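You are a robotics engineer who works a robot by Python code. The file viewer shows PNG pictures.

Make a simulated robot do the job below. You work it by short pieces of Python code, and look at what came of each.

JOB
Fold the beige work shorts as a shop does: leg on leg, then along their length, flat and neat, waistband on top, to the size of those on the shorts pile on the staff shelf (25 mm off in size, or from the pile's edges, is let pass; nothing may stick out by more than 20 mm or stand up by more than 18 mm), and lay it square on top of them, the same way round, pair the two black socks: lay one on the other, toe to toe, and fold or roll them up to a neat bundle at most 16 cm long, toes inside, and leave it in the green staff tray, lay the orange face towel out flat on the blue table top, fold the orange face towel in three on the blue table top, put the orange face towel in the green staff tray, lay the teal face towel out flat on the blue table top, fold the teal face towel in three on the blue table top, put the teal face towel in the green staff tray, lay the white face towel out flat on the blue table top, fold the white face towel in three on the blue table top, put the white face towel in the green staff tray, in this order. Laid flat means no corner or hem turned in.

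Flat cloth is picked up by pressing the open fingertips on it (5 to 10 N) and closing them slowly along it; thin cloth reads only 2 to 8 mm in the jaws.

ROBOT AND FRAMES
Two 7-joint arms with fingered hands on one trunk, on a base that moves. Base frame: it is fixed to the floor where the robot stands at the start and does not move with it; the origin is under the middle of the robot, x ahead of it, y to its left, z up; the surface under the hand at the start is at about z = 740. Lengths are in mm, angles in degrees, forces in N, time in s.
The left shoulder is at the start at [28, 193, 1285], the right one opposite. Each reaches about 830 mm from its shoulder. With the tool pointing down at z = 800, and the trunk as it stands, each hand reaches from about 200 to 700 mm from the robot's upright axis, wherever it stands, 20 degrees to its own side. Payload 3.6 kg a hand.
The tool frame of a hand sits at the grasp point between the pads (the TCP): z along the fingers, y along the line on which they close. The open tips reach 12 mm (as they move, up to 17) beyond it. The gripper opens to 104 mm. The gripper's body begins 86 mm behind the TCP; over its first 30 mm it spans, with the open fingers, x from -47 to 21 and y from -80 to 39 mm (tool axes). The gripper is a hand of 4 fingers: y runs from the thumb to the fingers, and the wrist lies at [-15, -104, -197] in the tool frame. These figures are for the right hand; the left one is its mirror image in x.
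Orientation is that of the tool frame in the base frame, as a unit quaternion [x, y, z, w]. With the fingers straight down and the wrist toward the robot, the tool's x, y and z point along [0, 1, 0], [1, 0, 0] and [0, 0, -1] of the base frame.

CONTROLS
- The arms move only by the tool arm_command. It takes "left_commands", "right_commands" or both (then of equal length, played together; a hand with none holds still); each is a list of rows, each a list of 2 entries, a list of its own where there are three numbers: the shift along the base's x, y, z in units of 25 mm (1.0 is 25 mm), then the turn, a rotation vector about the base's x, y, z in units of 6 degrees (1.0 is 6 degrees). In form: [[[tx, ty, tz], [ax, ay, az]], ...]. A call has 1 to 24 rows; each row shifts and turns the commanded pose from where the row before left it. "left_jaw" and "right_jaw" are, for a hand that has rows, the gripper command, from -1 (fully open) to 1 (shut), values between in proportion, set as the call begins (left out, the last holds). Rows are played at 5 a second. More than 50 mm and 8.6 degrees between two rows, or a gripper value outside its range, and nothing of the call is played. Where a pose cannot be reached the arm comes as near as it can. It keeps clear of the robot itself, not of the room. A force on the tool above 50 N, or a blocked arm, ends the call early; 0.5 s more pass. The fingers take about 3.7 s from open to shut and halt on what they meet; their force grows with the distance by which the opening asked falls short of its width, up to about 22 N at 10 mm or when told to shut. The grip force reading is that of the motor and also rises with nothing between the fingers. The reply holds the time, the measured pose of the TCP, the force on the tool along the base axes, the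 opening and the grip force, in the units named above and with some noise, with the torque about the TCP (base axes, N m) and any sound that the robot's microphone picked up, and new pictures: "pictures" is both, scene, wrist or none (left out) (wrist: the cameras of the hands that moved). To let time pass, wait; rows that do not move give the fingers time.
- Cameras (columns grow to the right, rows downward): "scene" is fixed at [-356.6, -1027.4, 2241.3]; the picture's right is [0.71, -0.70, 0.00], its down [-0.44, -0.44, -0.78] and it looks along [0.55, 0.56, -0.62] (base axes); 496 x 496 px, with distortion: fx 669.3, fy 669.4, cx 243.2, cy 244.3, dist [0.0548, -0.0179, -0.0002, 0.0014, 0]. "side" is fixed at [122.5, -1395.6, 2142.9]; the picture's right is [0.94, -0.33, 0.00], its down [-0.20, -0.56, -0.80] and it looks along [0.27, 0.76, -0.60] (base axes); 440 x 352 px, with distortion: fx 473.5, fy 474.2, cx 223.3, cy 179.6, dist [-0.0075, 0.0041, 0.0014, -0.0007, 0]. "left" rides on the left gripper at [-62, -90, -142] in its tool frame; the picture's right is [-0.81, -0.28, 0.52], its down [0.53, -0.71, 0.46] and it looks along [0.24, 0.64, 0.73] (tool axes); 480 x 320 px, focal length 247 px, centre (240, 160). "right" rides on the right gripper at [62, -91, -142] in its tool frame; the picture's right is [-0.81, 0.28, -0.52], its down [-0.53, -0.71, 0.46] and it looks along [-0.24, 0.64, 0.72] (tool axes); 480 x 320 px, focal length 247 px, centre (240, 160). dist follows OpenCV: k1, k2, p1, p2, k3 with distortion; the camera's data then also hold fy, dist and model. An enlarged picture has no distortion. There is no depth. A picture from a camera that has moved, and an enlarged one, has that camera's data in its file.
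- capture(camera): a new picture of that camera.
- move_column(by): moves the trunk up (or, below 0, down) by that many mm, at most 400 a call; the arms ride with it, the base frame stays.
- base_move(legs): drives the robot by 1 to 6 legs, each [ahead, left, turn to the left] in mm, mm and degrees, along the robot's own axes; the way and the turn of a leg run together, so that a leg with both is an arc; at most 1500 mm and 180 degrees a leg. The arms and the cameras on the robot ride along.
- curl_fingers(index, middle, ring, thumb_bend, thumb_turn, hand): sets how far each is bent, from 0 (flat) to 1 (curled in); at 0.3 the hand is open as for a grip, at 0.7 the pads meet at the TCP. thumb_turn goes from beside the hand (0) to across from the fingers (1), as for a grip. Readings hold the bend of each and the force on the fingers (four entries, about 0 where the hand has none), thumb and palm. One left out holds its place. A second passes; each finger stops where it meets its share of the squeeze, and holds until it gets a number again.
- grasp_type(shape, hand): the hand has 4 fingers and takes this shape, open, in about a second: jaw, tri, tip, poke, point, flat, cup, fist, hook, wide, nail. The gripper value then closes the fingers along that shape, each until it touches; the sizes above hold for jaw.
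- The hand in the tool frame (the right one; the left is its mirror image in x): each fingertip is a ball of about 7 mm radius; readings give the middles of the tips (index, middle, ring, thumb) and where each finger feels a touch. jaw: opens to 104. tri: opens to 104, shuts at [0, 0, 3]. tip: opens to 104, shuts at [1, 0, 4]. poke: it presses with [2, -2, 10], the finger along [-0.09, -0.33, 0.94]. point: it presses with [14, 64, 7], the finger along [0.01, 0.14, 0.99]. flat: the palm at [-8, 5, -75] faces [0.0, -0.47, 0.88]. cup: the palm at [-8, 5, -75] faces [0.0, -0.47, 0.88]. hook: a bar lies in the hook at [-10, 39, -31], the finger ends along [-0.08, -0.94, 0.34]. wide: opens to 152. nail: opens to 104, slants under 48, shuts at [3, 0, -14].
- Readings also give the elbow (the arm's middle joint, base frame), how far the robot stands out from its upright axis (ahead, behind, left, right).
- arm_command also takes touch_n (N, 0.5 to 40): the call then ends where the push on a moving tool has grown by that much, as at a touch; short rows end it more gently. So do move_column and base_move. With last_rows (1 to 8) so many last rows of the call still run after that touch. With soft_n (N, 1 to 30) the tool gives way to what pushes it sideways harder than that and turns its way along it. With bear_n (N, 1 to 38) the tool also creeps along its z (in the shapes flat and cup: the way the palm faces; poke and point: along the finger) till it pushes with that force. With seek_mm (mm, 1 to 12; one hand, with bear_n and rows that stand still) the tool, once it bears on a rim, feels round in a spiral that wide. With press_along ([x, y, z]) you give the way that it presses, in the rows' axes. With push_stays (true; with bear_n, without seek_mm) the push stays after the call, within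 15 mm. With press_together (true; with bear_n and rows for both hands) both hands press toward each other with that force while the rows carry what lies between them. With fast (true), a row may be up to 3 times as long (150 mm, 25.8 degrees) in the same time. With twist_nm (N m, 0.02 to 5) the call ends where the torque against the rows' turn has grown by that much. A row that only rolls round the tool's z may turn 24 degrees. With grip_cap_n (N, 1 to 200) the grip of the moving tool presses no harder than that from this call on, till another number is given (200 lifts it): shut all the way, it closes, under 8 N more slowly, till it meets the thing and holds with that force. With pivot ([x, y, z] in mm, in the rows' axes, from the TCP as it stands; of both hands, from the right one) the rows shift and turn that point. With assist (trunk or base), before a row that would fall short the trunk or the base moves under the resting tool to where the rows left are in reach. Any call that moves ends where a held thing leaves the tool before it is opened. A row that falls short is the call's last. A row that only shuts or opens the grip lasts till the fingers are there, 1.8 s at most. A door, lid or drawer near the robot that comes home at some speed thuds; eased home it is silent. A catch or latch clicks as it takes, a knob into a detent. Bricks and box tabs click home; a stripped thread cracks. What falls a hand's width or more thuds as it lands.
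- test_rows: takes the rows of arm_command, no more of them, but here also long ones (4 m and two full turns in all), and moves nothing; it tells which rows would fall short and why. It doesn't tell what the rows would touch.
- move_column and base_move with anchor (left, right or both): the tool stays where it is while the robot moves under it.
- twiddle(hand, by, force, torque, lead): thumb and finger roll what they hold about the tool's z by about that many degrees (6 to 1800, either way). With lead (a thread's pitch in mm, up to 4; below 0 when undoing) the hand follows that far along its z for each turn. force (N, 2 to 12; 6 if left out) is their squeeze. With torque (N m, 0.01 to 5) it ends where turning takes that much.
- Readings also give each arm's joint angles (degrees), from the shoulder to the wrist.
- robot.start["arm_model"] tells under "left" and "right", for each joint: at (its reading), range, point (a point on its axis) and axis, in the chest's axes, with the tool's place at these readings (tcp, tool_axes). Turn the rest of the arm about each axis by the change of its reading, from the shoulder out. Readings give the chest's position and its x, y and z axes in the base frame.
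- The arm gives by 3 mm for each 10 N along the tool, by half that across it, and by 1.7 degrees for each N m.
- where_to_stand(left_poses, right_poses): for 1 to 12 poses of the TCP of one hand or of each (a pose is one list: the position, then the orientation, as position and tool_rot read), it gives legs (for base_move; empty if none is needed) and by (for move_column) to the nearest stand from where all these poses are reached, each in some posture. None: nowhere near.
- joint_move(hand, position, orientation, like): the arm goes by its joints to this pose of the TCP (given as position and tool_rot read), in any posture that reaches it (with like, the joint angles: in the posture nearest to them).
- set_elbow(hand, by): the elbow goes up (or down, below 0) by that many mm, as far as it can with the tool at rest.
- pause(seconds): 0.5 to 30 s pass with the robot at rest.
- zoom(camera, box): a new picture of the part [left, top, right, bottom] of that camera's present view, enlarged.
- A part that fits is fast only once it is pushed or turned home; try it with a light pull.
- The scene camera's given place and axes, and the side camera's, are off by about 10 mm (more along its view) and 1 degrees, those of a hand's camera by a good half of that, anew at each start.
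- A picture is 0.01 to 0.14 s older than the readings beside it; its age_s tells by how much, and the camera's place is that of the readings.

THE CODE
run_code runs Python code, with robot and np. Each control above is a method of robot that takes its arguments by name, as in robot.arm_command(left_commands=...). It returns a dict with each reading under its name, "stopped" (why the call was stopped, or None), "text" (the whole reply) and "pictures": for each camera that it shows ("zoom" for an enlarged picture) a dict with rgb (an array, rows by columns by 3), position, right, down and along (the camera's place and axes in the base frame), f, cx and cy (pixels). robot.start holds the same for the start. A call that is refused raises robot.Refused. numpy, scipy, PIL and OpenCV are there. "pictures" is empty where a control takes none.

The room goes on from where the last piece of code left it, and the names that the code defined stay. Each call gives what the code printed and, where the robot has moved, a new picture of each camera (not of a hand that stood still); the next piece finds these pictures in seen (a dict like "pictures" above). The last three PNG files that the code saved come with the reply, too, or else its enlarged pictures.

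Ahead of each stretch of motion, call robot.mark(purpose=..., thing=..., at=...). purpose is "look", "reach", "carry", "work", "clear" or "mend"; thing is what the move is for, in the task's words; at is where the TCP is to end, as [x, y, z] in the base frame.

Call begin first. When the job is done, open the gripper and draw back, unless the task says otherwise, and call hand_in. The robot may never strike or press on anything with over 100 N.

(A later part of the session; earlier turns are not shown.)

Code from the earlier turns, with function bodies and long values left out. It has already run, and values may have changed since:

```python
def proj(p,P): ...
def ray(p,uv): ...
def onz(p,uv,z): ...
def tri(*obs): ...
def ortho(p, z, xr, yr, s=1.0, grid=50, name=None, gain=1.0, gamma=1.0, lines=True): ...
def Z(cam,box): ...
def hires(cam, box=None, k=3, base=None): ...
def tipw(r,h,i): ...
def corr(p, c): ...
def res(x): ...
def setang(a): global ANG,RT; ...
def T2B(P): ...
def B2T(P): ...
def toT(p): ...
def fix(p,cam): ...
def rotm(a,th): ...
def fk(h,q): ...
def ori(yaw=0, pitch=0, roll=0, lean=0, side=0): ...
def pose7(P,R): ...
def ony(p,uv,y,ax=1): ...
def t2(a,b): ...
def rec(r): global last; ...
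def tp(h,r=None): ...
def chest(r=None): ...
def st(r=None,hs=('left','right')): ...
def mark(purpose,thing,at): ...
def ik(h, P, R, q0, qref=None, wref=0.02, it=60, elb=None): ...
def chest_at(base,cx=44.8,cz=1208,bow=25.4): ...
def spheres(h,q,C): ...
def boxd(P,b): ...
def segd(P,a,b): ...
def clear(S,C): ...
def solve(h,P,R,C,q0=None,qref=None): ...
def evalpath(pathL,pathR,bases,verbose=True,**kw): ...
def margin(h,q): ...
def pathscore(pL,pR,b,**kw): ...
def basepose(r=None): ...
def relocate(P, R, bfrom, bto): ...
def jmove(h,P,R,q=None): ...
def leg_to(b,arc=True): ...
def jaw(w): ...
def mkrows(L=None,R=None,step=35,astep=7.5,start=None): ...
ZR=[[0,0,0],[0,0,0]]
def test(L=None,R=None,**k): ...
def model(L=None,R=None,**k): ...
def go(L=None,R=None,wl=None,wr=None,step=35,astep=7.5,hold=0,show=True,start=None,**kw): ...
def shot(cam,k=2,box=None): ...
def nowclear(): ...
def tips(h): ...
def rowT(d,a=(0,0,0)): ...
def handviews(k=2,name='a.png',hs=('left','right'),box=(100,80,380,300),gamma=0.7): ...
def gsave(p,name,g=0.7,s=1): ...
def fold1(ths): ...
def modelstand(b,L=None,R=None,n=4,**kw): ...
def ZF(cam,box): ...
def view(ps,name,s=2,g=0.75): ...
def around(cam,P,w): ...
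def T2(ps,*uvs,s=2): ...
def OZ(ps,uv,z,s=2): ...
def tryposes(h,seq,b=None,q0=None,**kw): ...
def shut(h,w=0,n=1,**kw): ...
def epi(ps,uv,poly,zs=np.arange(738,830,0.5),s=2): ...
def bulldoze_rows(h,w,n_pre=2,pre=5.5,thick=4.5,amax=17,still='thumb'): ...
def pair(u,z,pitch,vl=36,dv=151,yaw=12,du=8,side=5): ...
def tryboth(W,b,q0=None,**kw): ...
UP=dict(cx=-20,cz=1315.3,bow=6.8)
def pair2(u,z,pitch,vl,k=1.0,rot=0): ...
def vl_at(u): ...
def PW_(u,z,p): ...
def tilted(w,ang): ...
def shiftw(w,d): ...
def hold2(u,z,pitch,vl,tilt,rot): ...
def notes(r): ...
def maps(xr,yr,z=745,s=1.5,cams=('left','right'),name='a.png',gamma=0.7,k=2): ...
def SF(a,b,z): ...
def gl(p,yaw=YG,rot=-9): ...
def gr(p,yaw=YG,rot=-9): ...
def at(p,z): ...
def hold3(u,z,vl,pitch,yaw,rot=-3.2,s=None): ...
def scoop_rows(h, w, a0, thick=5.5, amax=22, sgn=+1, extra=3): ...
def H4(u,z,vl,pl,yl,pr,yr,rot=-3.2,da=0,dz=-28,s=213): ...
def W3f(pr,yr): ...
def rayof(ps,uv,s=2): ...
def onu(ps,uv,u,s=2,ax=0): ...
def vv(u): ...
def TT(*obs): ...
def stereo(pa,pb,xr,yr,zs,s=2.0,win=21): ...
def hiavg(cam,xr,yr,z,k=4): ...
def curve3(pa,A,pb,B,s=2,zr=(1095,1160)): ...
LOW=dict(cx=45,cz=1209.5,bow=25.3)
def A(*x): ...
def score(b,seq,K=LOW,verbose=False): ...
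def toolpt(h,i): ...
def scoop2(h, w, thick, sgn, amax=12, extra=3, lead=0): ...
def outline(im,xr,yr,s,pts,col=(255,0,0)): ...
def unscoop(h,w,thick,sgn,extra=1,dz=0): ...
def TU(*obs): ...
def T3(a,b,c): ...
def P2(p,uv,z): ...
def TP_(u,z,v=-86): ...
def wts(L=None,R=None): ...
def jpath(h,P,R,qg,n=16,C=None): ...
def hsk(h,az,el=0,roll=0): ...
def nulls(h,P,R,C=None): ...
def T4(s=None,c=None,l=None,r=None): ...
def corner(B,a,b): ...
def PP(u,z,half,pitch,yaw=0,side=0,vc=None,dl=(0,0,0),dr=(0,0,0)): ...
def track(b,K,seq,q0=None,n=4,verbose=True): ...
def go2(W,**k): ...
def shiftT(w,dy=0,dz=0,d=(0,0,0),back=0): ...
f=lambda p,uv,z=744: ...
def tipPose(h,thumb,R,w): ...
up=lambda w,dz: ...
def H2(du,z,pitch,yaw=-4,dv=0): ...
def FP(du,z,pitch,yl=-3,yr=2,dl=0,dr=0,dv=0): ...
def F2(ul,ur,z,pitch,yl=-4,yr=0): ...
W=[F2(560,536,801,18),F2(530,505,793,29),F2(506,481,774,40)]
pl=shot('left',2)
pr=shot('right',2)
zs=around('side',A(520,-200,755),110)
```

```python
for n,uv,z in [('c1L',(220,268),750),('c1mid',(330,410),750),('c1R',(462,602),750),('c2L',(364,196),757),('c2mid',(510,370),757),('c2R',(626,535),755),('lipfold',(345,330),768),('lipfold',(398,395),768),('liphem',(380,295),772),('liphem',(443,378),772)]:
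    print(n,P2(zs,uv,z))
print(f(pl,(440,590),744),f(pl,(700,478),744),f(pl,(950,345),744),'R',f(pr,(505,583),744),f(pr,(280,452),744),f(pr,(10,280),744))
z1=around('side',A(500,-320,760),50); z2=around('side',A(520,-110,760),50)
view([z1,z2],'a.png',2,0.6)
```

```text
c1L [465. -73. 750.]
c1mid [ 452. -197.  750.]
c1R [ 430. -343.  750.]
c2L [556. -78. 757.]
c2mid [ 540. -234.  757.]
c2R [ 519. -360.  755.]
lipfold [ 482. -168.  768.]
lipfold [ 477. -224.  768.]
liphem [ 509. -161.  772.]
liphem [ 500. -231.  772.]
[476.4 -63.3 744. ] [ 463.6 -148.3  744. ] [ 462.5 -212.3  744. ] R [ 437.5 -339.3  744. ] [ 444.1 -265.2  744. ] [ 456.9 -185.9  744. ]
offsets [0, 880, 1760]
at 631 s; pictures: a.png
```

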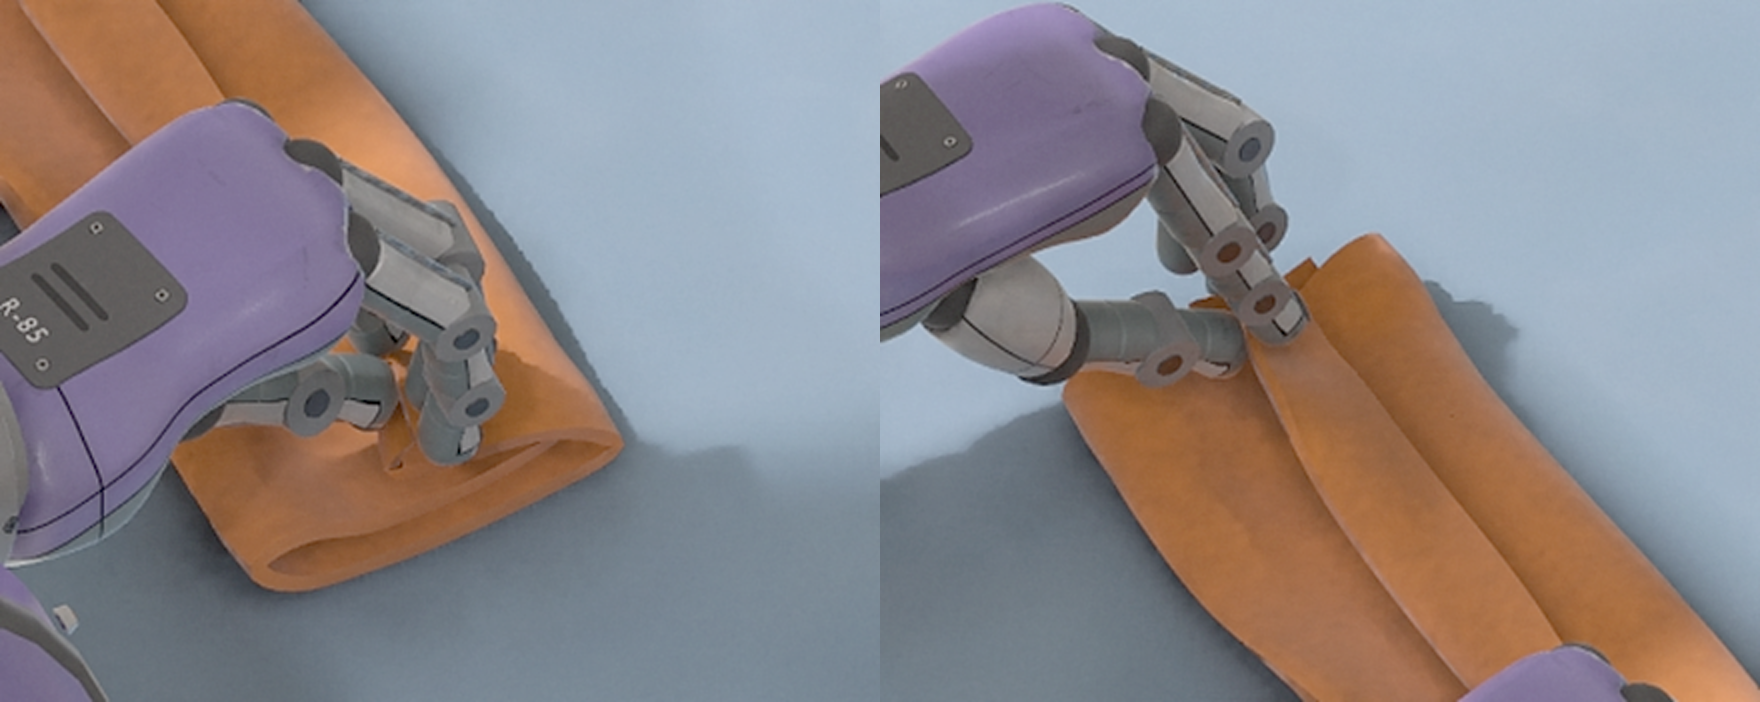

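```python
cur=(tp('left'),tp('right'))
W1=shiftT(cur,dy=12)
def thumbs(W,w): return [P+R.apply([0,-(w/2+7.5),2.3]) for P,R in W]
th=thumbs(W1,24); print(th)
W2=tuple(tipPose(h,t+A(-20,0,6),ori(y,pitch=32),24) for h,t,y in zip(('left','right'),th,(-4,0)))
W3=tuple(tipPose(h,t+A(-52,0,10),ori(y,pitch=22),24) for h,t,y in zip(('left','right'),th,(-4,0)))
W4=tuple(tipPose(h,t+A(-62,0,32),ori(y,pitch=14),24) for h,t,y in zip(('left','right'),th,(-4,0)))
print([w[0][0] for w in (W2,W3,W4)],[w[1][0] for w in (W2,W3,W4)])
_=test([w[0] for w in (W1,W2,W3,W4)],[w[1] for w in (W1,W2,W3,W4)])
```

```text
[array([500.3, -94.3, 767.1]), array([ 476.8, -321.4,  767.6])]
[array([495.6, -95.3, 785.4]), array([465.5, -95.5, 786.6]), array([456.6, -95.5, 806.1])] [array([ 472.1, -321.4,  785.9]), array([ 442. , -321.4,  787. ]), array([ 433.2, -321.4,  806.6])]
test 4 every row is in reach
left fingertips at the last pose, as now bent (base frame): [[472.0, 38.0, 802.0], [466.0, 55.0, 803.0], [459.0, 70.0, 806.0], [457.0, 42.0, 801.0]]
right fingertips at the last pose, as now bent (base frame): [[512.0, -172.0, 803.0], [518.0, -192.0, 803.0], [517.0, -207.0, 806.0], [503.0, -183.0, 802.0]]
at 631 s; pictures: scene, side
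```

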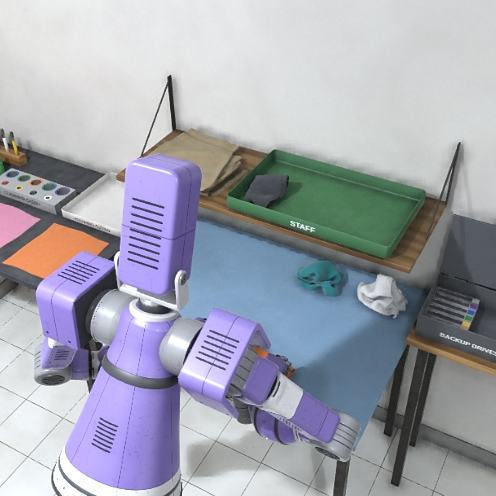

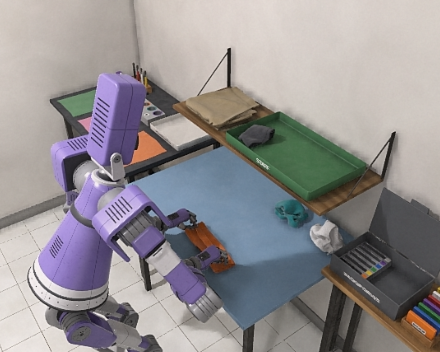

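```python
mark('clear','orange face towel',W4[0][0])
go2([W1],wl=24,wr=24,step=3,hold=1,show=False)
zs0=around('side',A(500,-200,755),100)
go2([W2,W3,W4],step=12,astep=5)
pl=shot('left',2);pr=shot('right',2)
view([pl,pr],'a.png',1)
zs=around('side',A(500,-200,755),100)
view([zs0,zs],'b.png',2)
```

```text
t 634.1 stopped None | base [  53.6 -204.4] 0.5 chest [  95.5 -201.  1209.9] bow 25.2 [-432.0, 104.0]
  left [456.8 -95.6 806.3] y [0.97, -0.07, 0.24] z [0.24, -0.01, -0.97] F [0.6 0.5 0.2] w 26.8 gf 0.0 ff [0.0, 0.1, 0.0, 0.0, 0.1, 0.0] 
     el [147.6 168.2 945. ] q [28.7, 38.2, -47.6, 129.8, -14.2, -71.1, 58.0]
  right [ 433.  -321.5  806.5] y [0.97, -0.0, 0.24] z [0.24, 0.0, -0.97] F [0.7 0.3 0.6] w 26.0 gf 0.0 ff [0.0, 0.0, 0.1, 0.0, 0.0, 0.1] 
     el [ 230.6 -617.4 1016. ] q [56.4, 51.2, -84.2, 133.7, -15.5, -81.9, 88.8]
offsets [0, 960, 1920]
offsets [0, 880, 1760]
at 634 s; pictures: scene, right, left, side, a.png, b.png
```

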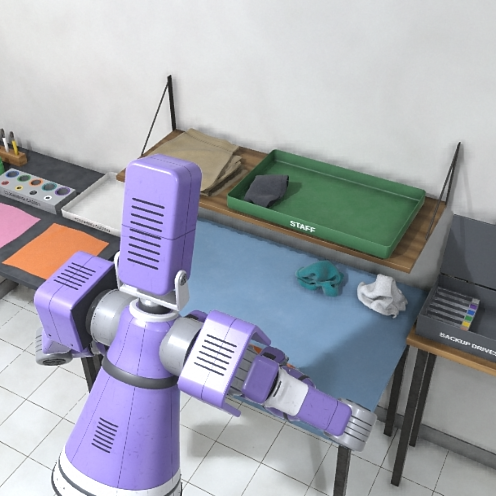

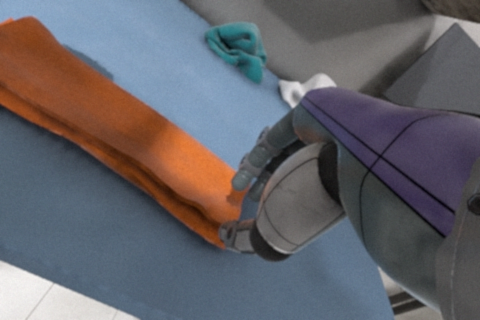

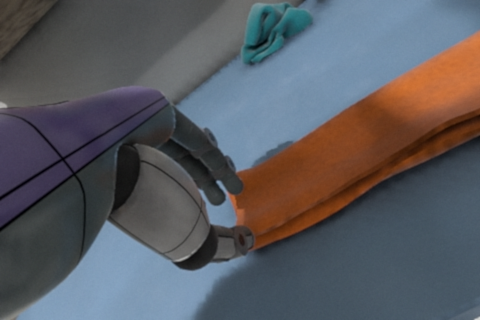

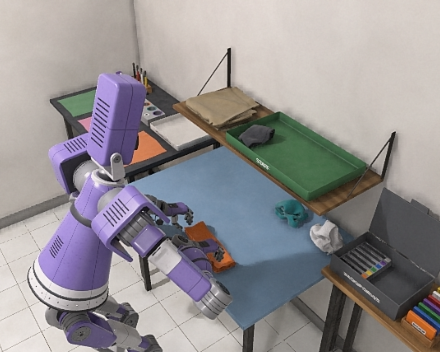

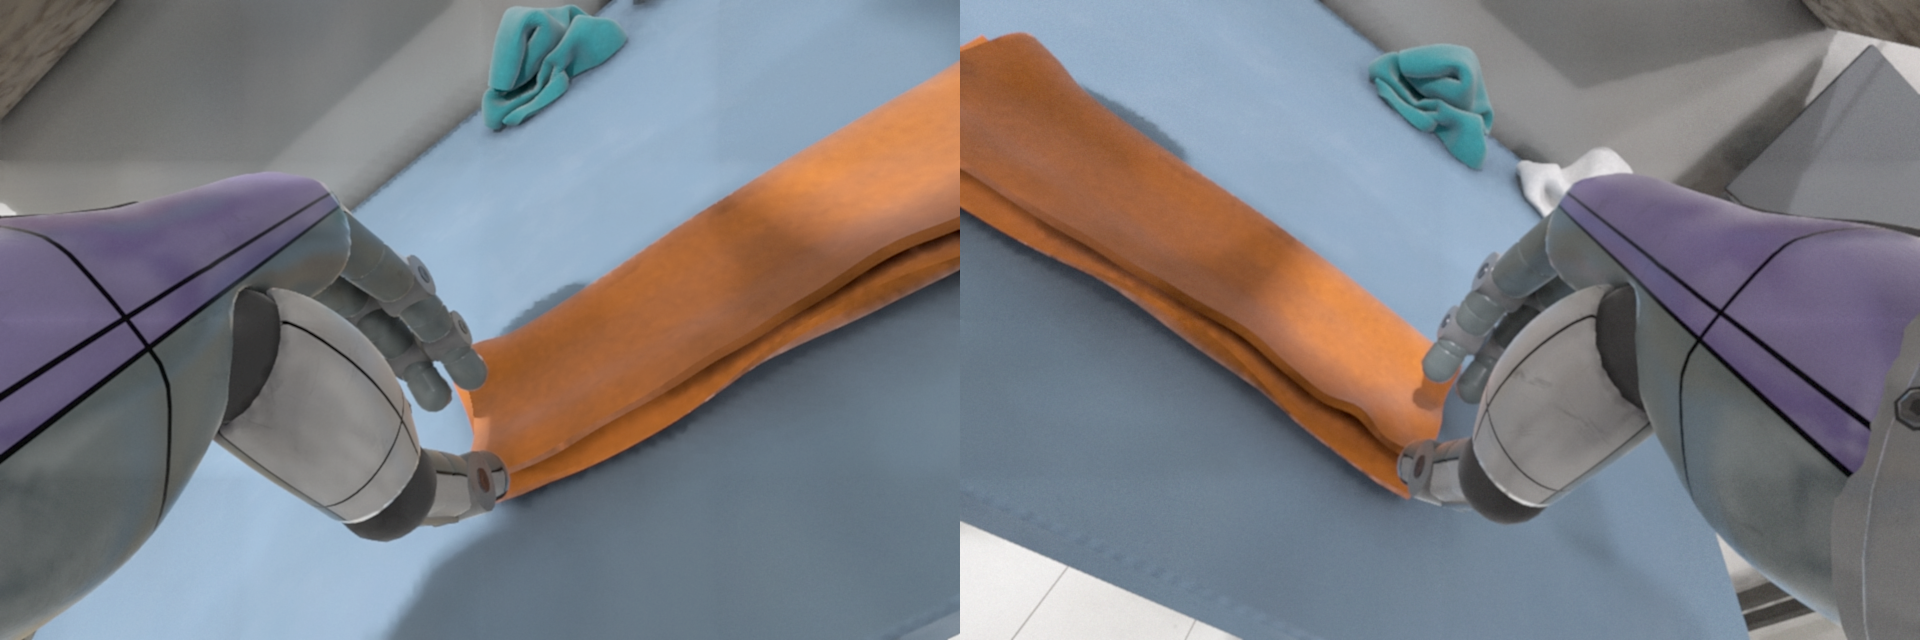

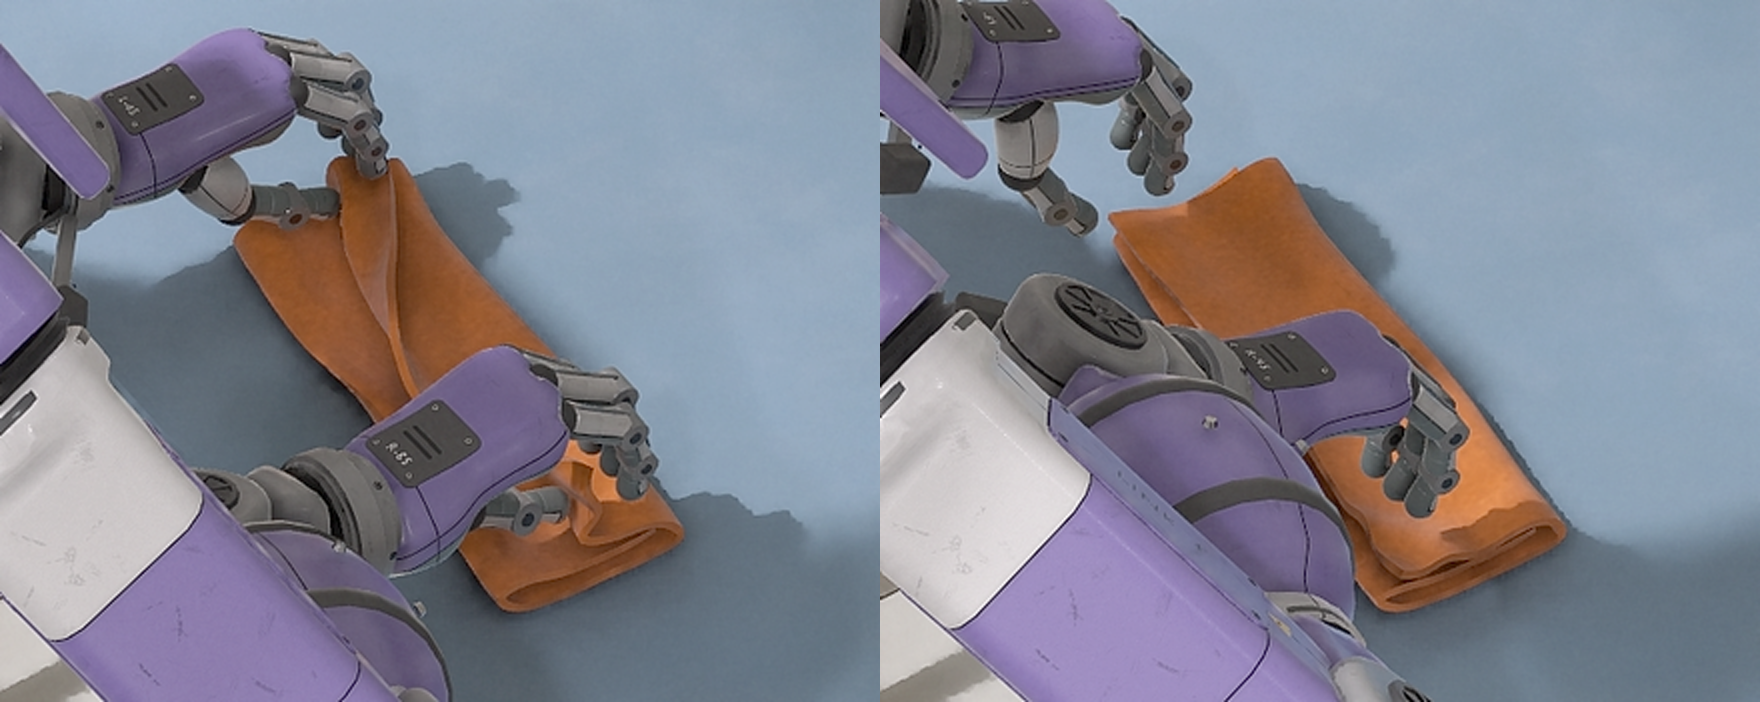

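```python
r=rec(robot.pause(seconds=1.5))
z1=around('side',A(465,-330,760),40); z2=around('right',A(455,-310,760),130); z3=around('scene',A(480,-200,760),100)
view([z1,z2],'a.png',2,0.6)
zs=around('side',A(500,-200,755),100); pl=shot('left',2);pr=shot('right',2)
view([zs,z3],'b.png',2)
```

```text
offsets [0, 880, 1840]
offsets [0, 880, 1872]
at 636 s; pictures: scene, side, a.png, b.png
```

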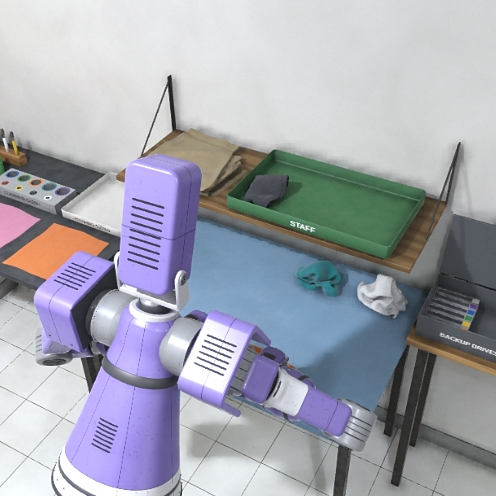

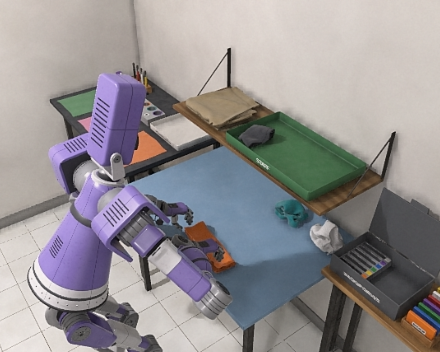

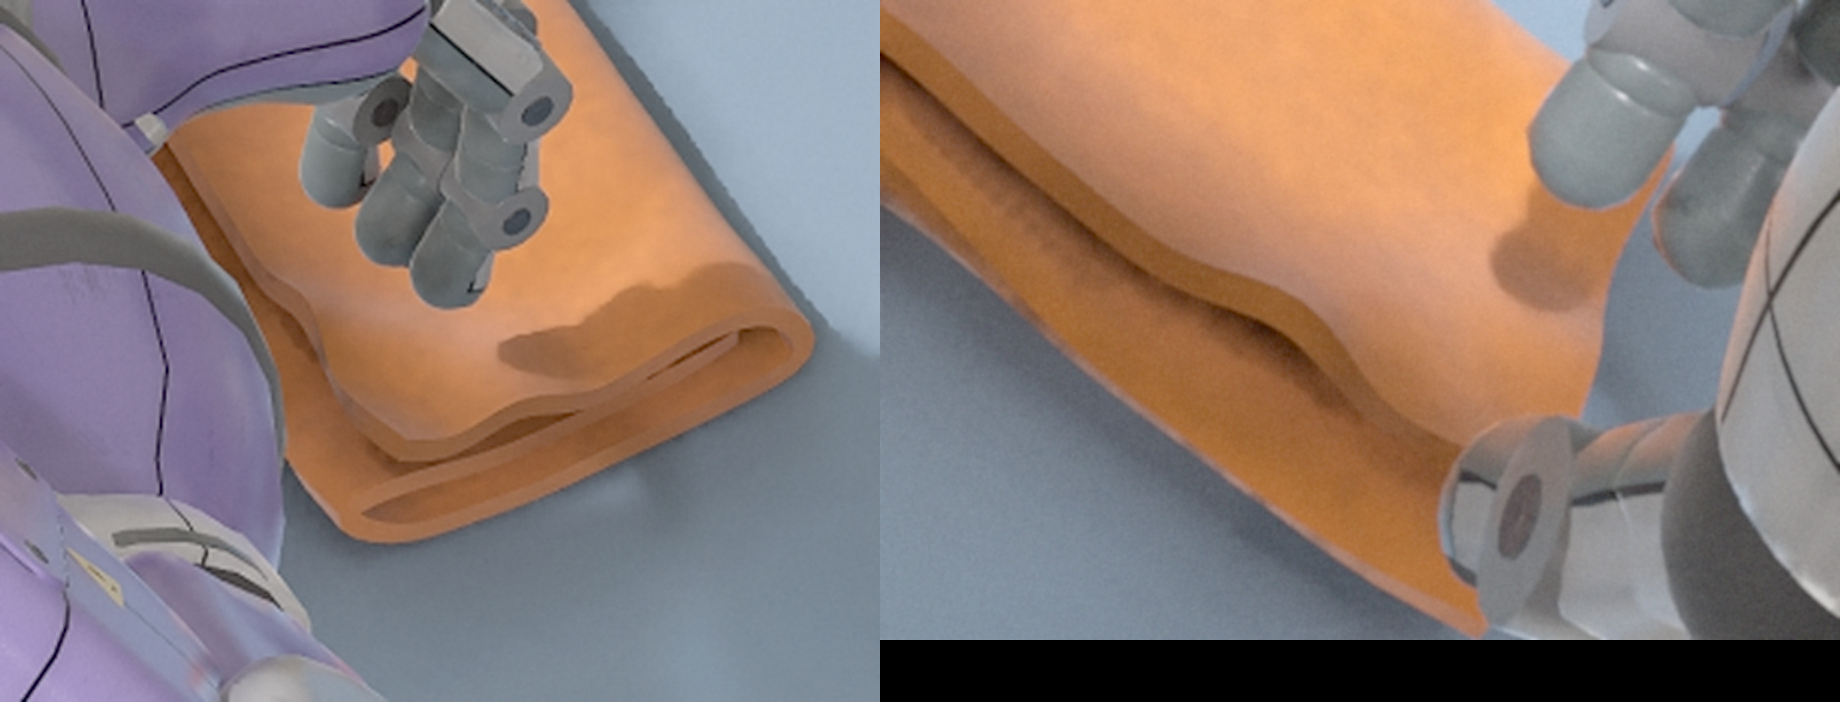

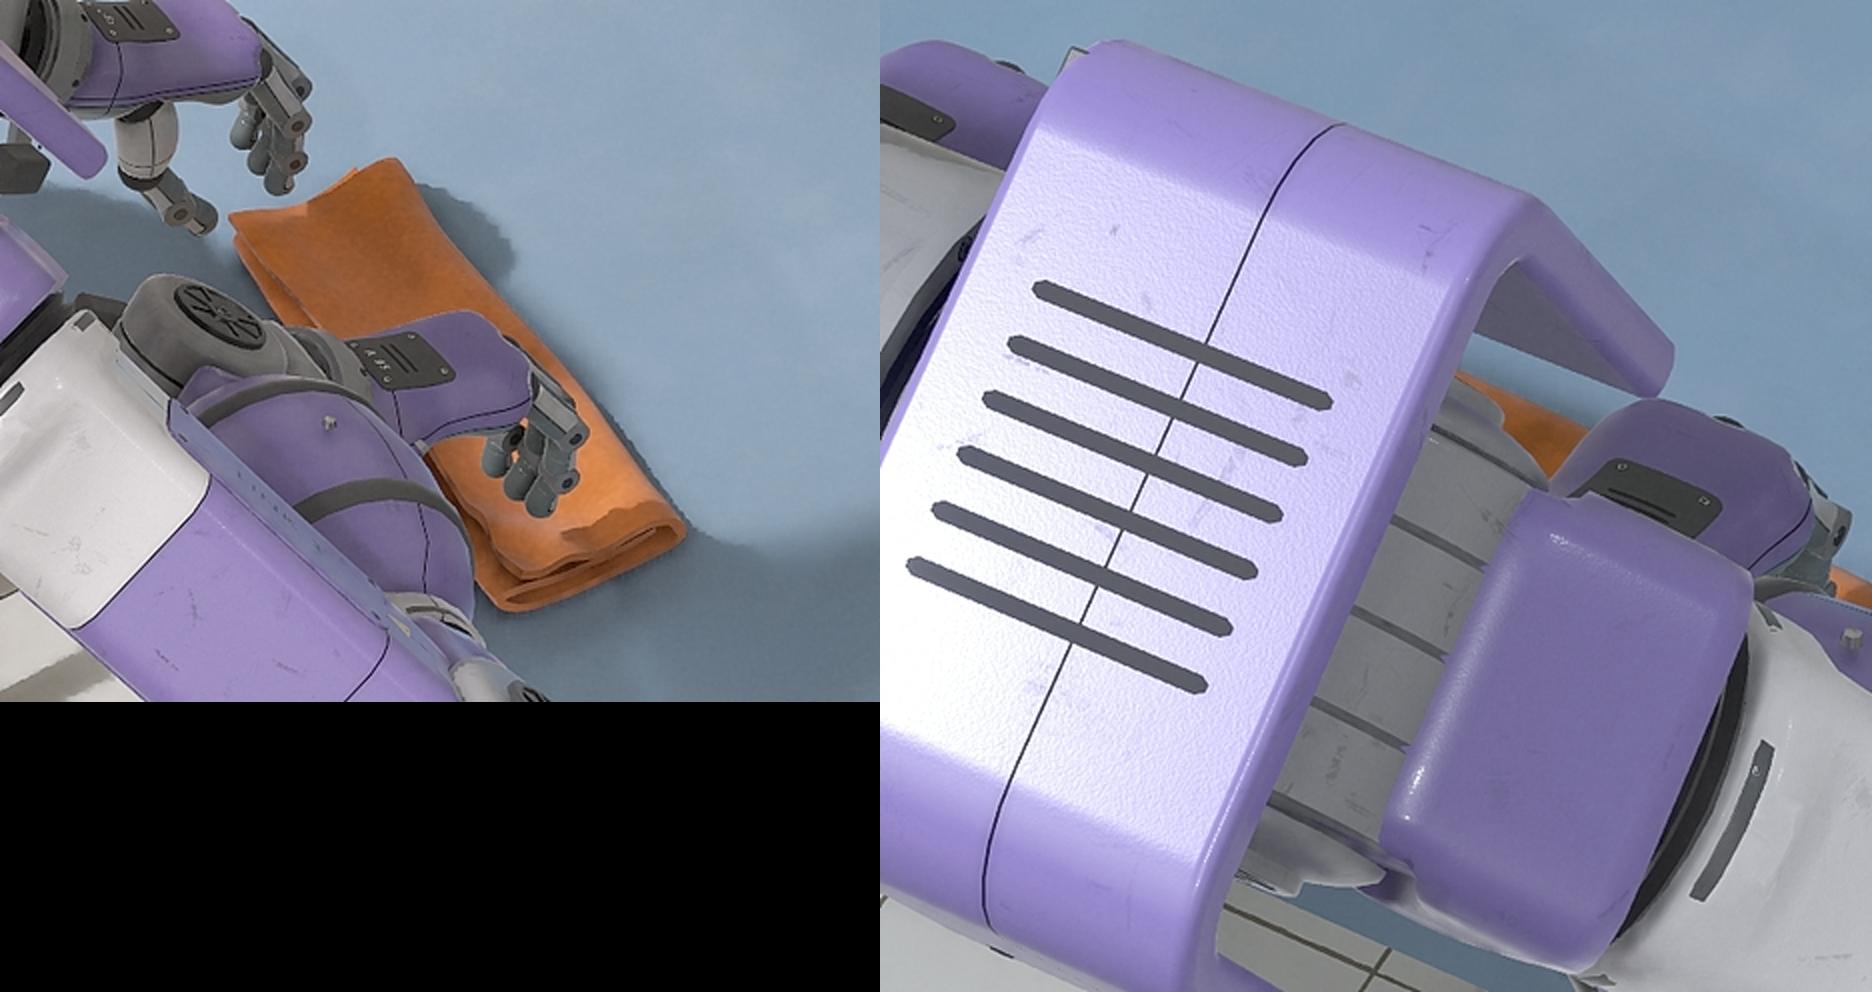

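```python
GL=tipPose('left',(448,-100,748),ori(-7,pitch=11),34); GR=tipPose('right',(422.5,-312,748),ori(-5,pitch=11),34)
print(GL[0],GR[0])
E=lambda G,du,dz,y,p:(G[0]+A(du,0,dz),ori(y,pitch=p))
seq=[(up(GL,14),up(GR,14)),(GL,GR),(E(GL,17,0,-7,30),E(GR,17,0,-5,30)),(E(GL,30,60,-7,36),E(GR,35,60,-3,36)),(E(GL,70,140,-7,40),E(GR,85,140,0,40))]
_=test([w[0] for w in seq],[w[1] for w in seq])
```

```text
[ 471.4 -102.9  754.9] [ 446.  -314.1  754.9]
test 9 every row is in reach
left fingertips at the last pose, as now bent (base frame): [[565.0, 57.0, 905.0], [562.0, 74.0, 905.0], [558.0, 90.0, 908.0], [534.0, 57.0, 880.0]]
right fingertips at the last pose, as now bent (base frame): [[614.0, -134.0, 904.0], [619.0, -150.0, 904.0], [623.0, -166.0, 907.0], [586.0, -149.0, 881.0]]
at 636 s; pictures: scene, side
```

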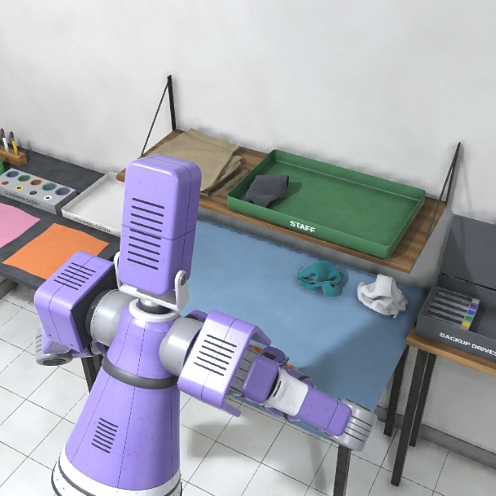

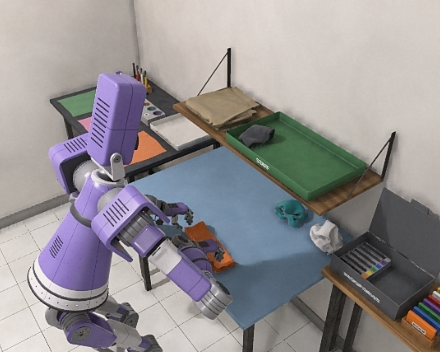

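```python
mark('reach','orange face towel',GL[0])
go2([(up(GL,22),up(GR,22)),(up(GL,5),up(GR,5))],wl=34,wr=34,step=14,show=False)
r=rec(robot.arm_command(left_commands=[ZR]*5,right_commands=[ZR]*5,bear_n=5,press_along=[0,0,-1])); print(notes(r)); st(); print(tips('left').round(1),tips('right').round(1))
zl=around('left',tp('left')[0],220); zr=around('right',tp('right')[0],220)
view([zl,zr],'a.png',2,0.6)
```

```text
['left_touch: [-, -, -, [-4.6, -27.8, 11.8]]', 'right_touch: [-, -, -, [3.1, -28.3, 12.2]]']
t 638.3 stopped None | base [  53.6 -204.4] 0.5 chest [  95. -201. 1210.] bow 25.2 [-432.0, 104.0]
  left [ 471.2 -103.4  756.7] y [0.98, -0.12, 0.19] z [0.19, -0.02, -0.98] F [0.  1.  4.8] w 34.8 gf 0.0 ff [0.1, 0.0, 0.1, 0.0, 2.4, 0.0] 
     el [159.6 159.3 941. ] q [31.5, 36.3, -49.7, 118.9, -10.7, -63.0, 57.1]
  right [ 445.8 -313.6  756.4] y [0.98, -0.08, 0.19] z [0.19, -0.02, -0.98] F [1.3 0.  3. ] w 35.9 gf 0.1 ff [0.1, 0.0, 0.0, 0.1, 0.3, 0.0] 
     el [ 239.4 -591.9  993. ] q [55.2, 44.6, -84.0, 122.5, -13.9, -80.9, 92.3]
[[ 494.9 -112.3  757.1]
 [ 495.6  -95.6  758.1]
 [ 499.2  -78.8  762.2]
 [ 447.2 -100.7  749.1]] [[ 470.1 -309.5  757.4]
 [ 469.1 -326.7  756.9]
 [ 468.3 -341.8  760.5]
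 [ 421.6 -311.3  749.7]]
offsets [0, 960, 1920]
at 638 s; pictures: scene, right, left, side, a.png
```

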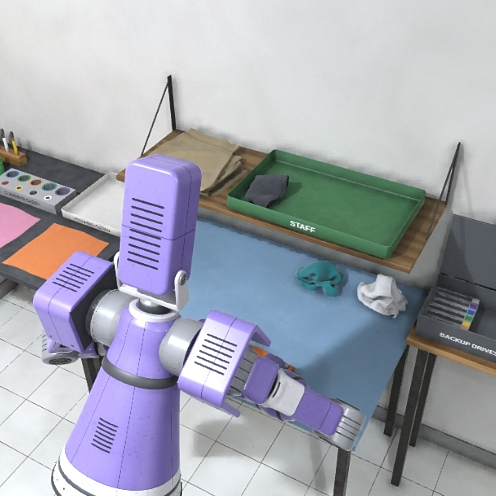

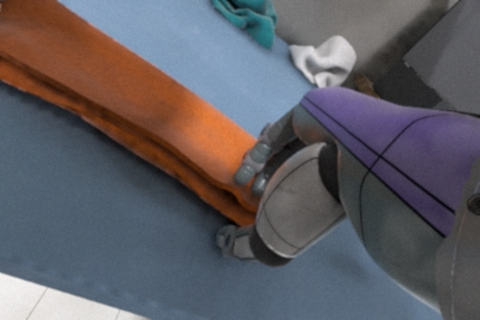

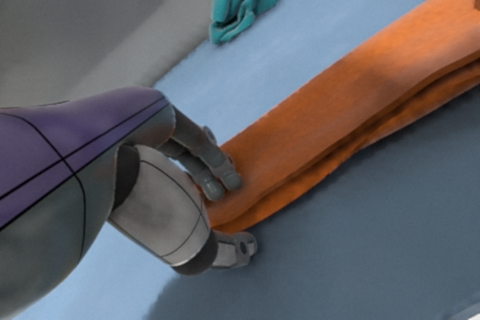

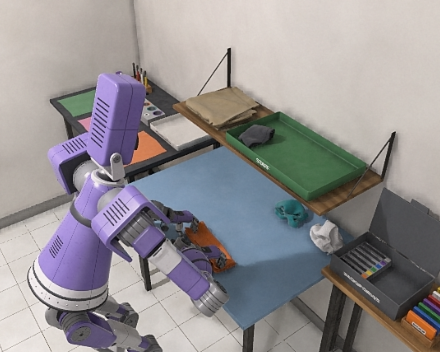

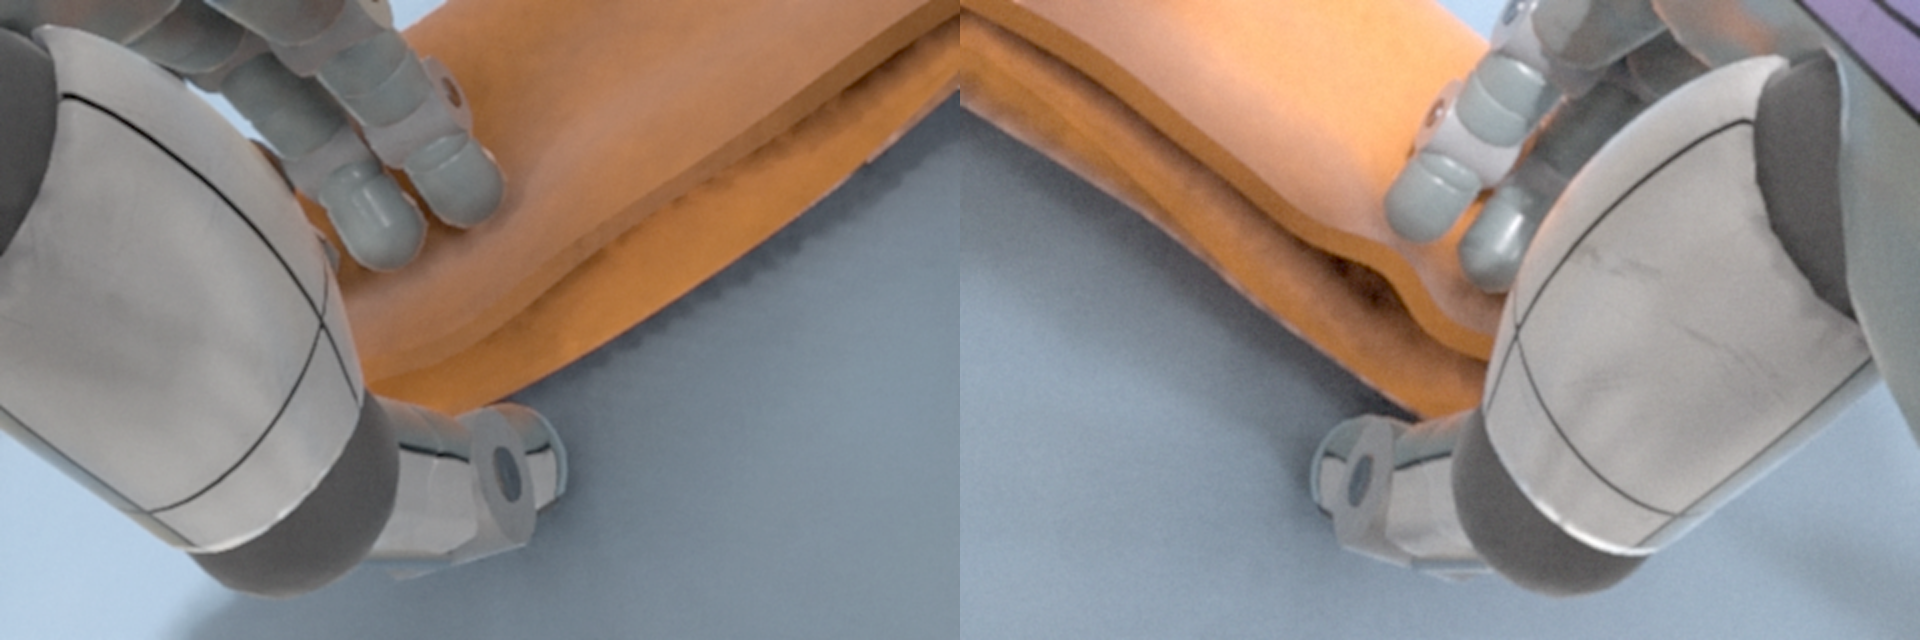

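```python
r=rec(robot.arm_command(left_commands=scoop2('left',34,8,1,amax=25),right_commands=scoop2('right',34,8,1,amax=25),left_jaw=1,right_jaw=1,bear_n=5,press_along=[0,0,-1]))
print(notes(r)); st(); print(tips('left').round(1),tips('right').round(1))
zl=around('left',tp('left')[0],220); zr=around('right',tp('right')[0],220)
view([zl,zr],'a.png',2,0.6)
zs=around('side',A(500,-200,755),100); view([zs],'b.png',2)
```

```text
[]
t 640.8 stopped None | base [  53.5 -204.3] 0.5 chest [  94.8 -200.9 1209.9] bow 25.2 [-432.0, 104.0]
  left [ 488.  -106.4  759.8] y [0.9, -0.11, 0.43] z [0.42, -0.06, -0.9] F [-1.1  0.3  6.2] w 0.0 gf 21.7 ff [0.0, 0.1, 0.0, 0.1, 0.1, 0.0] 
     el [126.3 149.6 931. ] q [24.1, 34.2, -47.1, 114.9, -32.8, -49.5, 67.1]
  right [ 462.  -314.7  758.6] y [0.91, -0.07, 0.42] z [0.42, -0.04, -0.91] F [0.1 2.1 3.4] w 0.0 gf 22.3 ff [0.0, 0.0, 0.1, 0.0, 0.0, 0.1] 
     el [ 224.7 -585.3  979. ] q [51.0, 43.1, -86.2, 117.9, -34.0, -80.1, 98.4]
[[ 494.3 -114.3  757.5]
 [ 494.7  -95.2  756. ]
 [ 492.2  -78.2  759.9]
 [ 478.8 -106.6  752.1]] [[ 468.2 -308.2  755.1]
 [ 466.3 -325.8  756.5]
 [ 458.9 -341.9  757.7]
 [ 453.7 -313.5  750.4]]
offsets [0, 960, 1920]
offsets [0, 880]
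at 641 s; pictures: scene, right, left, side, a.png, b.png
```

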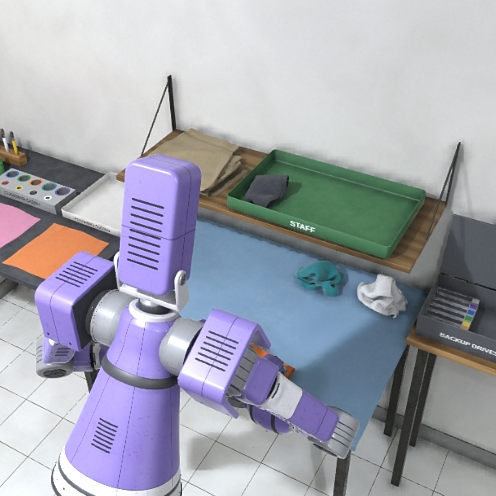

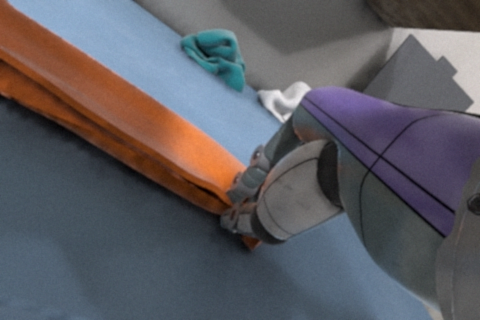

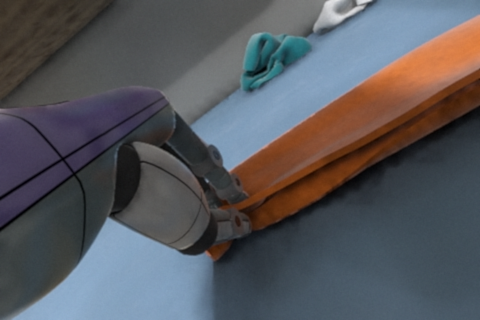

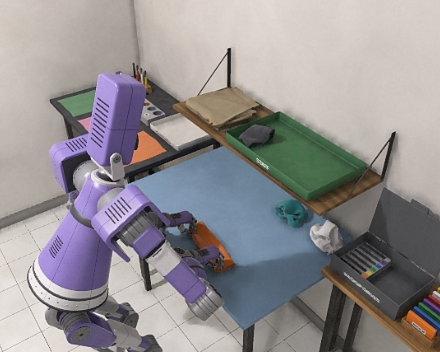

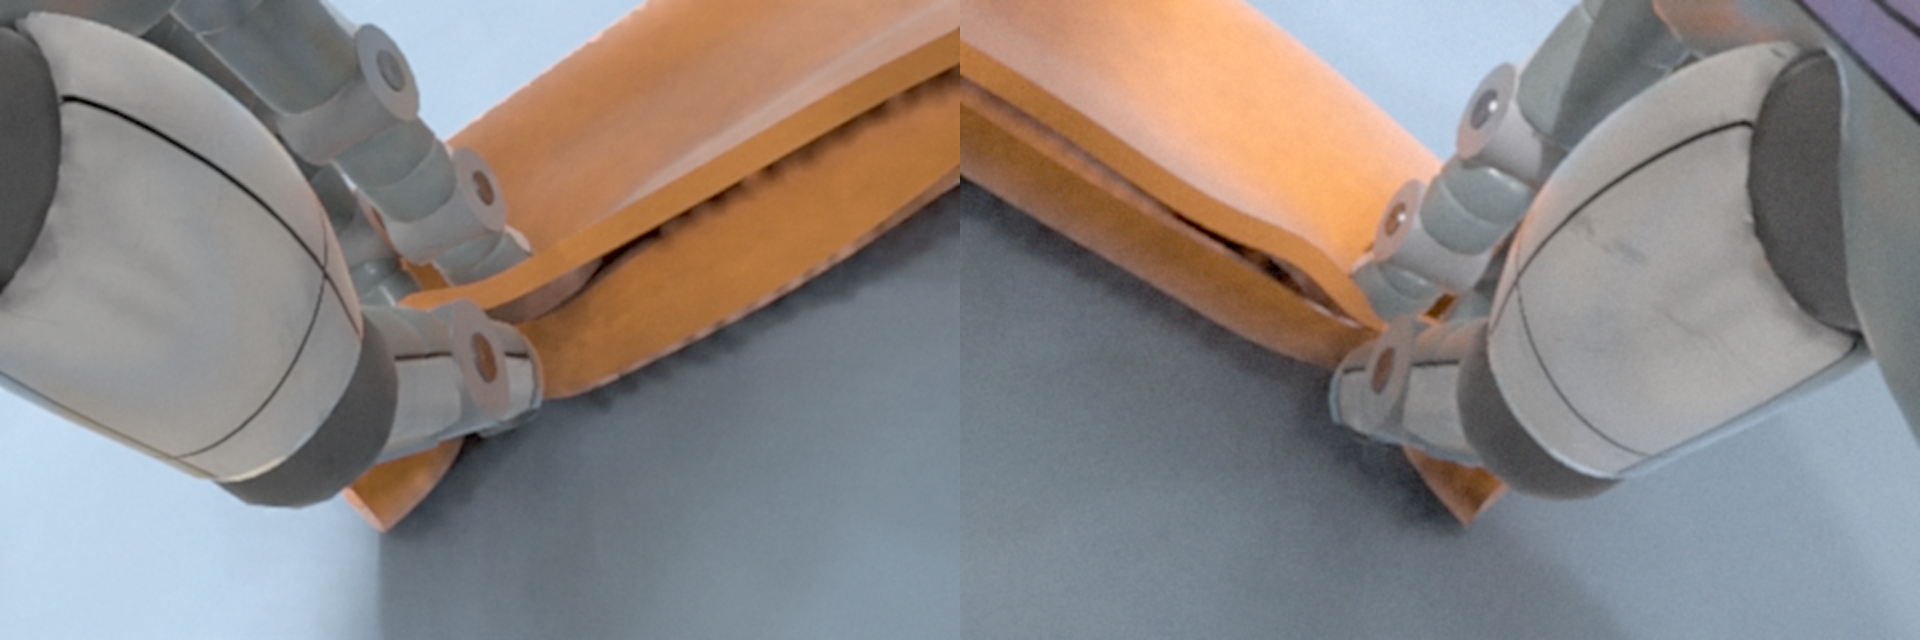

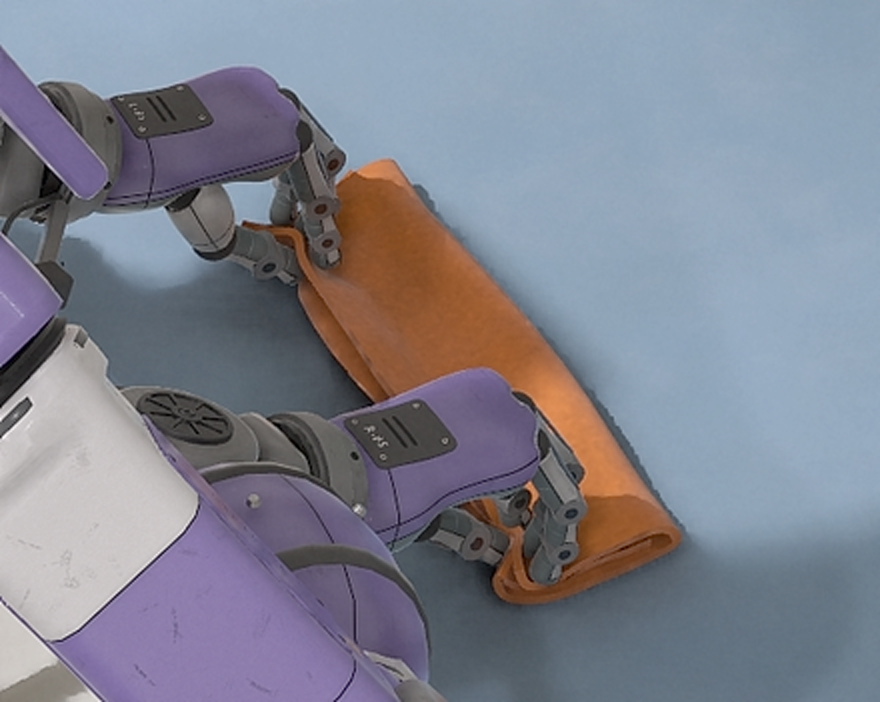

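```python
def SP(u,z,pitch,vc,half=105,yaw=0): return ((A(u,vc+half,z),ori(yaw,pitch=pitch)),(A(u,vc-half,z),ori(-yaw,pitch=pitch)))
for b in [(245,-340,0),(200,-340,0)]:
    print(b)
    seq=[SP(b[0]+545,1235,50,-345),SP(935,1190,50,-345),SP(940,1150,42,-345),SP(932,1116,30,-345),SP(890,1135,30,-345),SP(830,1220,45,-345)]
    print(score(b,seq,UP,True))
print('lift'); 
seq=[SP(520,900,42,-206),SP(590,1060,48,-206),SP(598,1130,50,-206)]
print(score((53.5,-204,0.5),seq,LOW,True))
seq=[SP(520,1000,42,-206),SP(590,1160,48,-206),SP(598,1235,50,-206)]
print(score((53.5,-204,0.5),seq,UP,True))
```

```text
(245, -340, 0)
l e0 [49, 27, -39, 123, -12, -73, 49] ('tray', 7, 105) b159 | r e0 [48, 29, -38, 124, -10, -72, 49] ('tray', 7, 105) b161 | arms 34
l e0 [58, 18, -40, 84, -15, -47, 53] ('tray', 4, 30) b174 | r e0 [57, 19, -40, 85, -14, -46, 52] ('tray', 4, 31) b176 | arms 34
l e0 [59, 17, -42, 79, -8, -49, 50] ('tray', 4, 20) b172 | r e0 [59, 19, -42, 80, -7, -48, 49] ('tray', 4, 21) b173 | arms 34
l e0 [62, 17, -43, 76, 5, -56, 43] ('tray', 7, 18) b168 | r e0 [62, 18, -43, 76, 6, -55, 42] ('tray', 7, 18) b170 | arms 34
l e0 [59, 21, -42, 90, 5, -65, 44] ('tray', 7, 37) b176 | r e0 [58, 22, -42, 90, 6, -64, 44] ('tray', 7, 37) b178 | arms 34
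l e0 [53, 26, -40, 113, -6, -71, 48] ('tray', 7, 97) b185 | r e0 [53, 27, -39, 113, -5, -70, 48] ('tray', 7, 97) b186 | arms 34
{'e': 0, 'env': 18, 'body': 159, 'jm': 20, 'arms': 34}
(200, -340, 0)
l e0 [49, 27, -39, 123, -12, -73, 49] ('tray', 7, 119) b159 | r e0 [48, 29, -38, 124, -10, -72, 49] ('tray', 7, 119) b161 | arms 34
l e0 [64, 13, -40, 69, -16, -39, 54] ('tray', 4, 44) b162 | r e0 [63, 15, -40, 69, -15, -38, 53] ('tray', 4, 45) b164 | arms 34
l e0 [66, 12, -43, 63, -7, -40, 49] ('tray', 7, 32) b158 | r e0 [65, 14, -42, 63, -6, -39, 49] ('tray', 7, 32) b160 | arms 34
l e0 [69, 11, -43, 58, 6, -46, 40] ('tray', 7, 18) b153 | r e0 [68, 12, -43, 58, 7, -46, 39] ('tray', 7, 18) b155 | arms 34
l e0 [64, 17, -43, 75, 6, -57, 42] ('tray', 7, 37) b165 | r e0 [64, 18, -42, 76, 7, -57, 41] ('tray', 7, 37) b167 | arms 34
l e0 [58, 23, -40, 102, -5, -64, 47] ('tray', 7, 97) b180 | r e0 [57, 25, -40, 102, -4, -63, 47] ('tray', 7, 97) b182 | arms 34
{'e': 0, 'env': 18, 'body': 153, 'jm': 20, 'arms': 34}
lift
l e0 [22, 29, -39, 130, -43, -57, 61] ('table', 7, 175) b94 | r e0 [21, 30, -38, 131, -43, -56, 61] ('table', 7, 175) b93 | arms 34
l e0 [48, 26, -36, 135, -21, -73, 46] ('shelf', 7, 179) b129 | r e0 [47, 28, -35, 136, -21, -73, 46] ('shelf', 7, 179) b129 | arms 34
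l e0 [60, 25, -35, 137, -14, -82, 43] ('tray', 7, 178) b120 | r e0 [60, 27, -34, 138, -13, -82, 43] ('tray', 7, 178) b123 | arms 34
{'e': 0, 'env': 175, 'body': 93, 'jm': 6, 'arms': 34}
l e0 [16, 29, -42, 118, -38, -55, 65] ('shelf', 7, 244) b89 | r e0 [15, 30, -41, 119, -38, -55, 66] ('shelf', 7, 244) b90 | arms 34
l e0 [38, 28, -40, 121, -19, -66, 52] ('tray', 7, 193) b147 | r e0 [37, 29, -39, 122, -19, -66, 53] ('tray', 7, 193) b147 | arms 34
l e0 [49, 27, -39, 123, -11, -73, 48] ('tray', 7, 219) b159 | r e0 [48, 29, -38, 124, -11, -73, 49] ('tray', 7, 219) b159 | arms 34
{'e': 0, 'env': 193, 'body': 89, 'jm': 20, 'arms': 34}
at 641 s; pictures: none, as the robot has not moved
```

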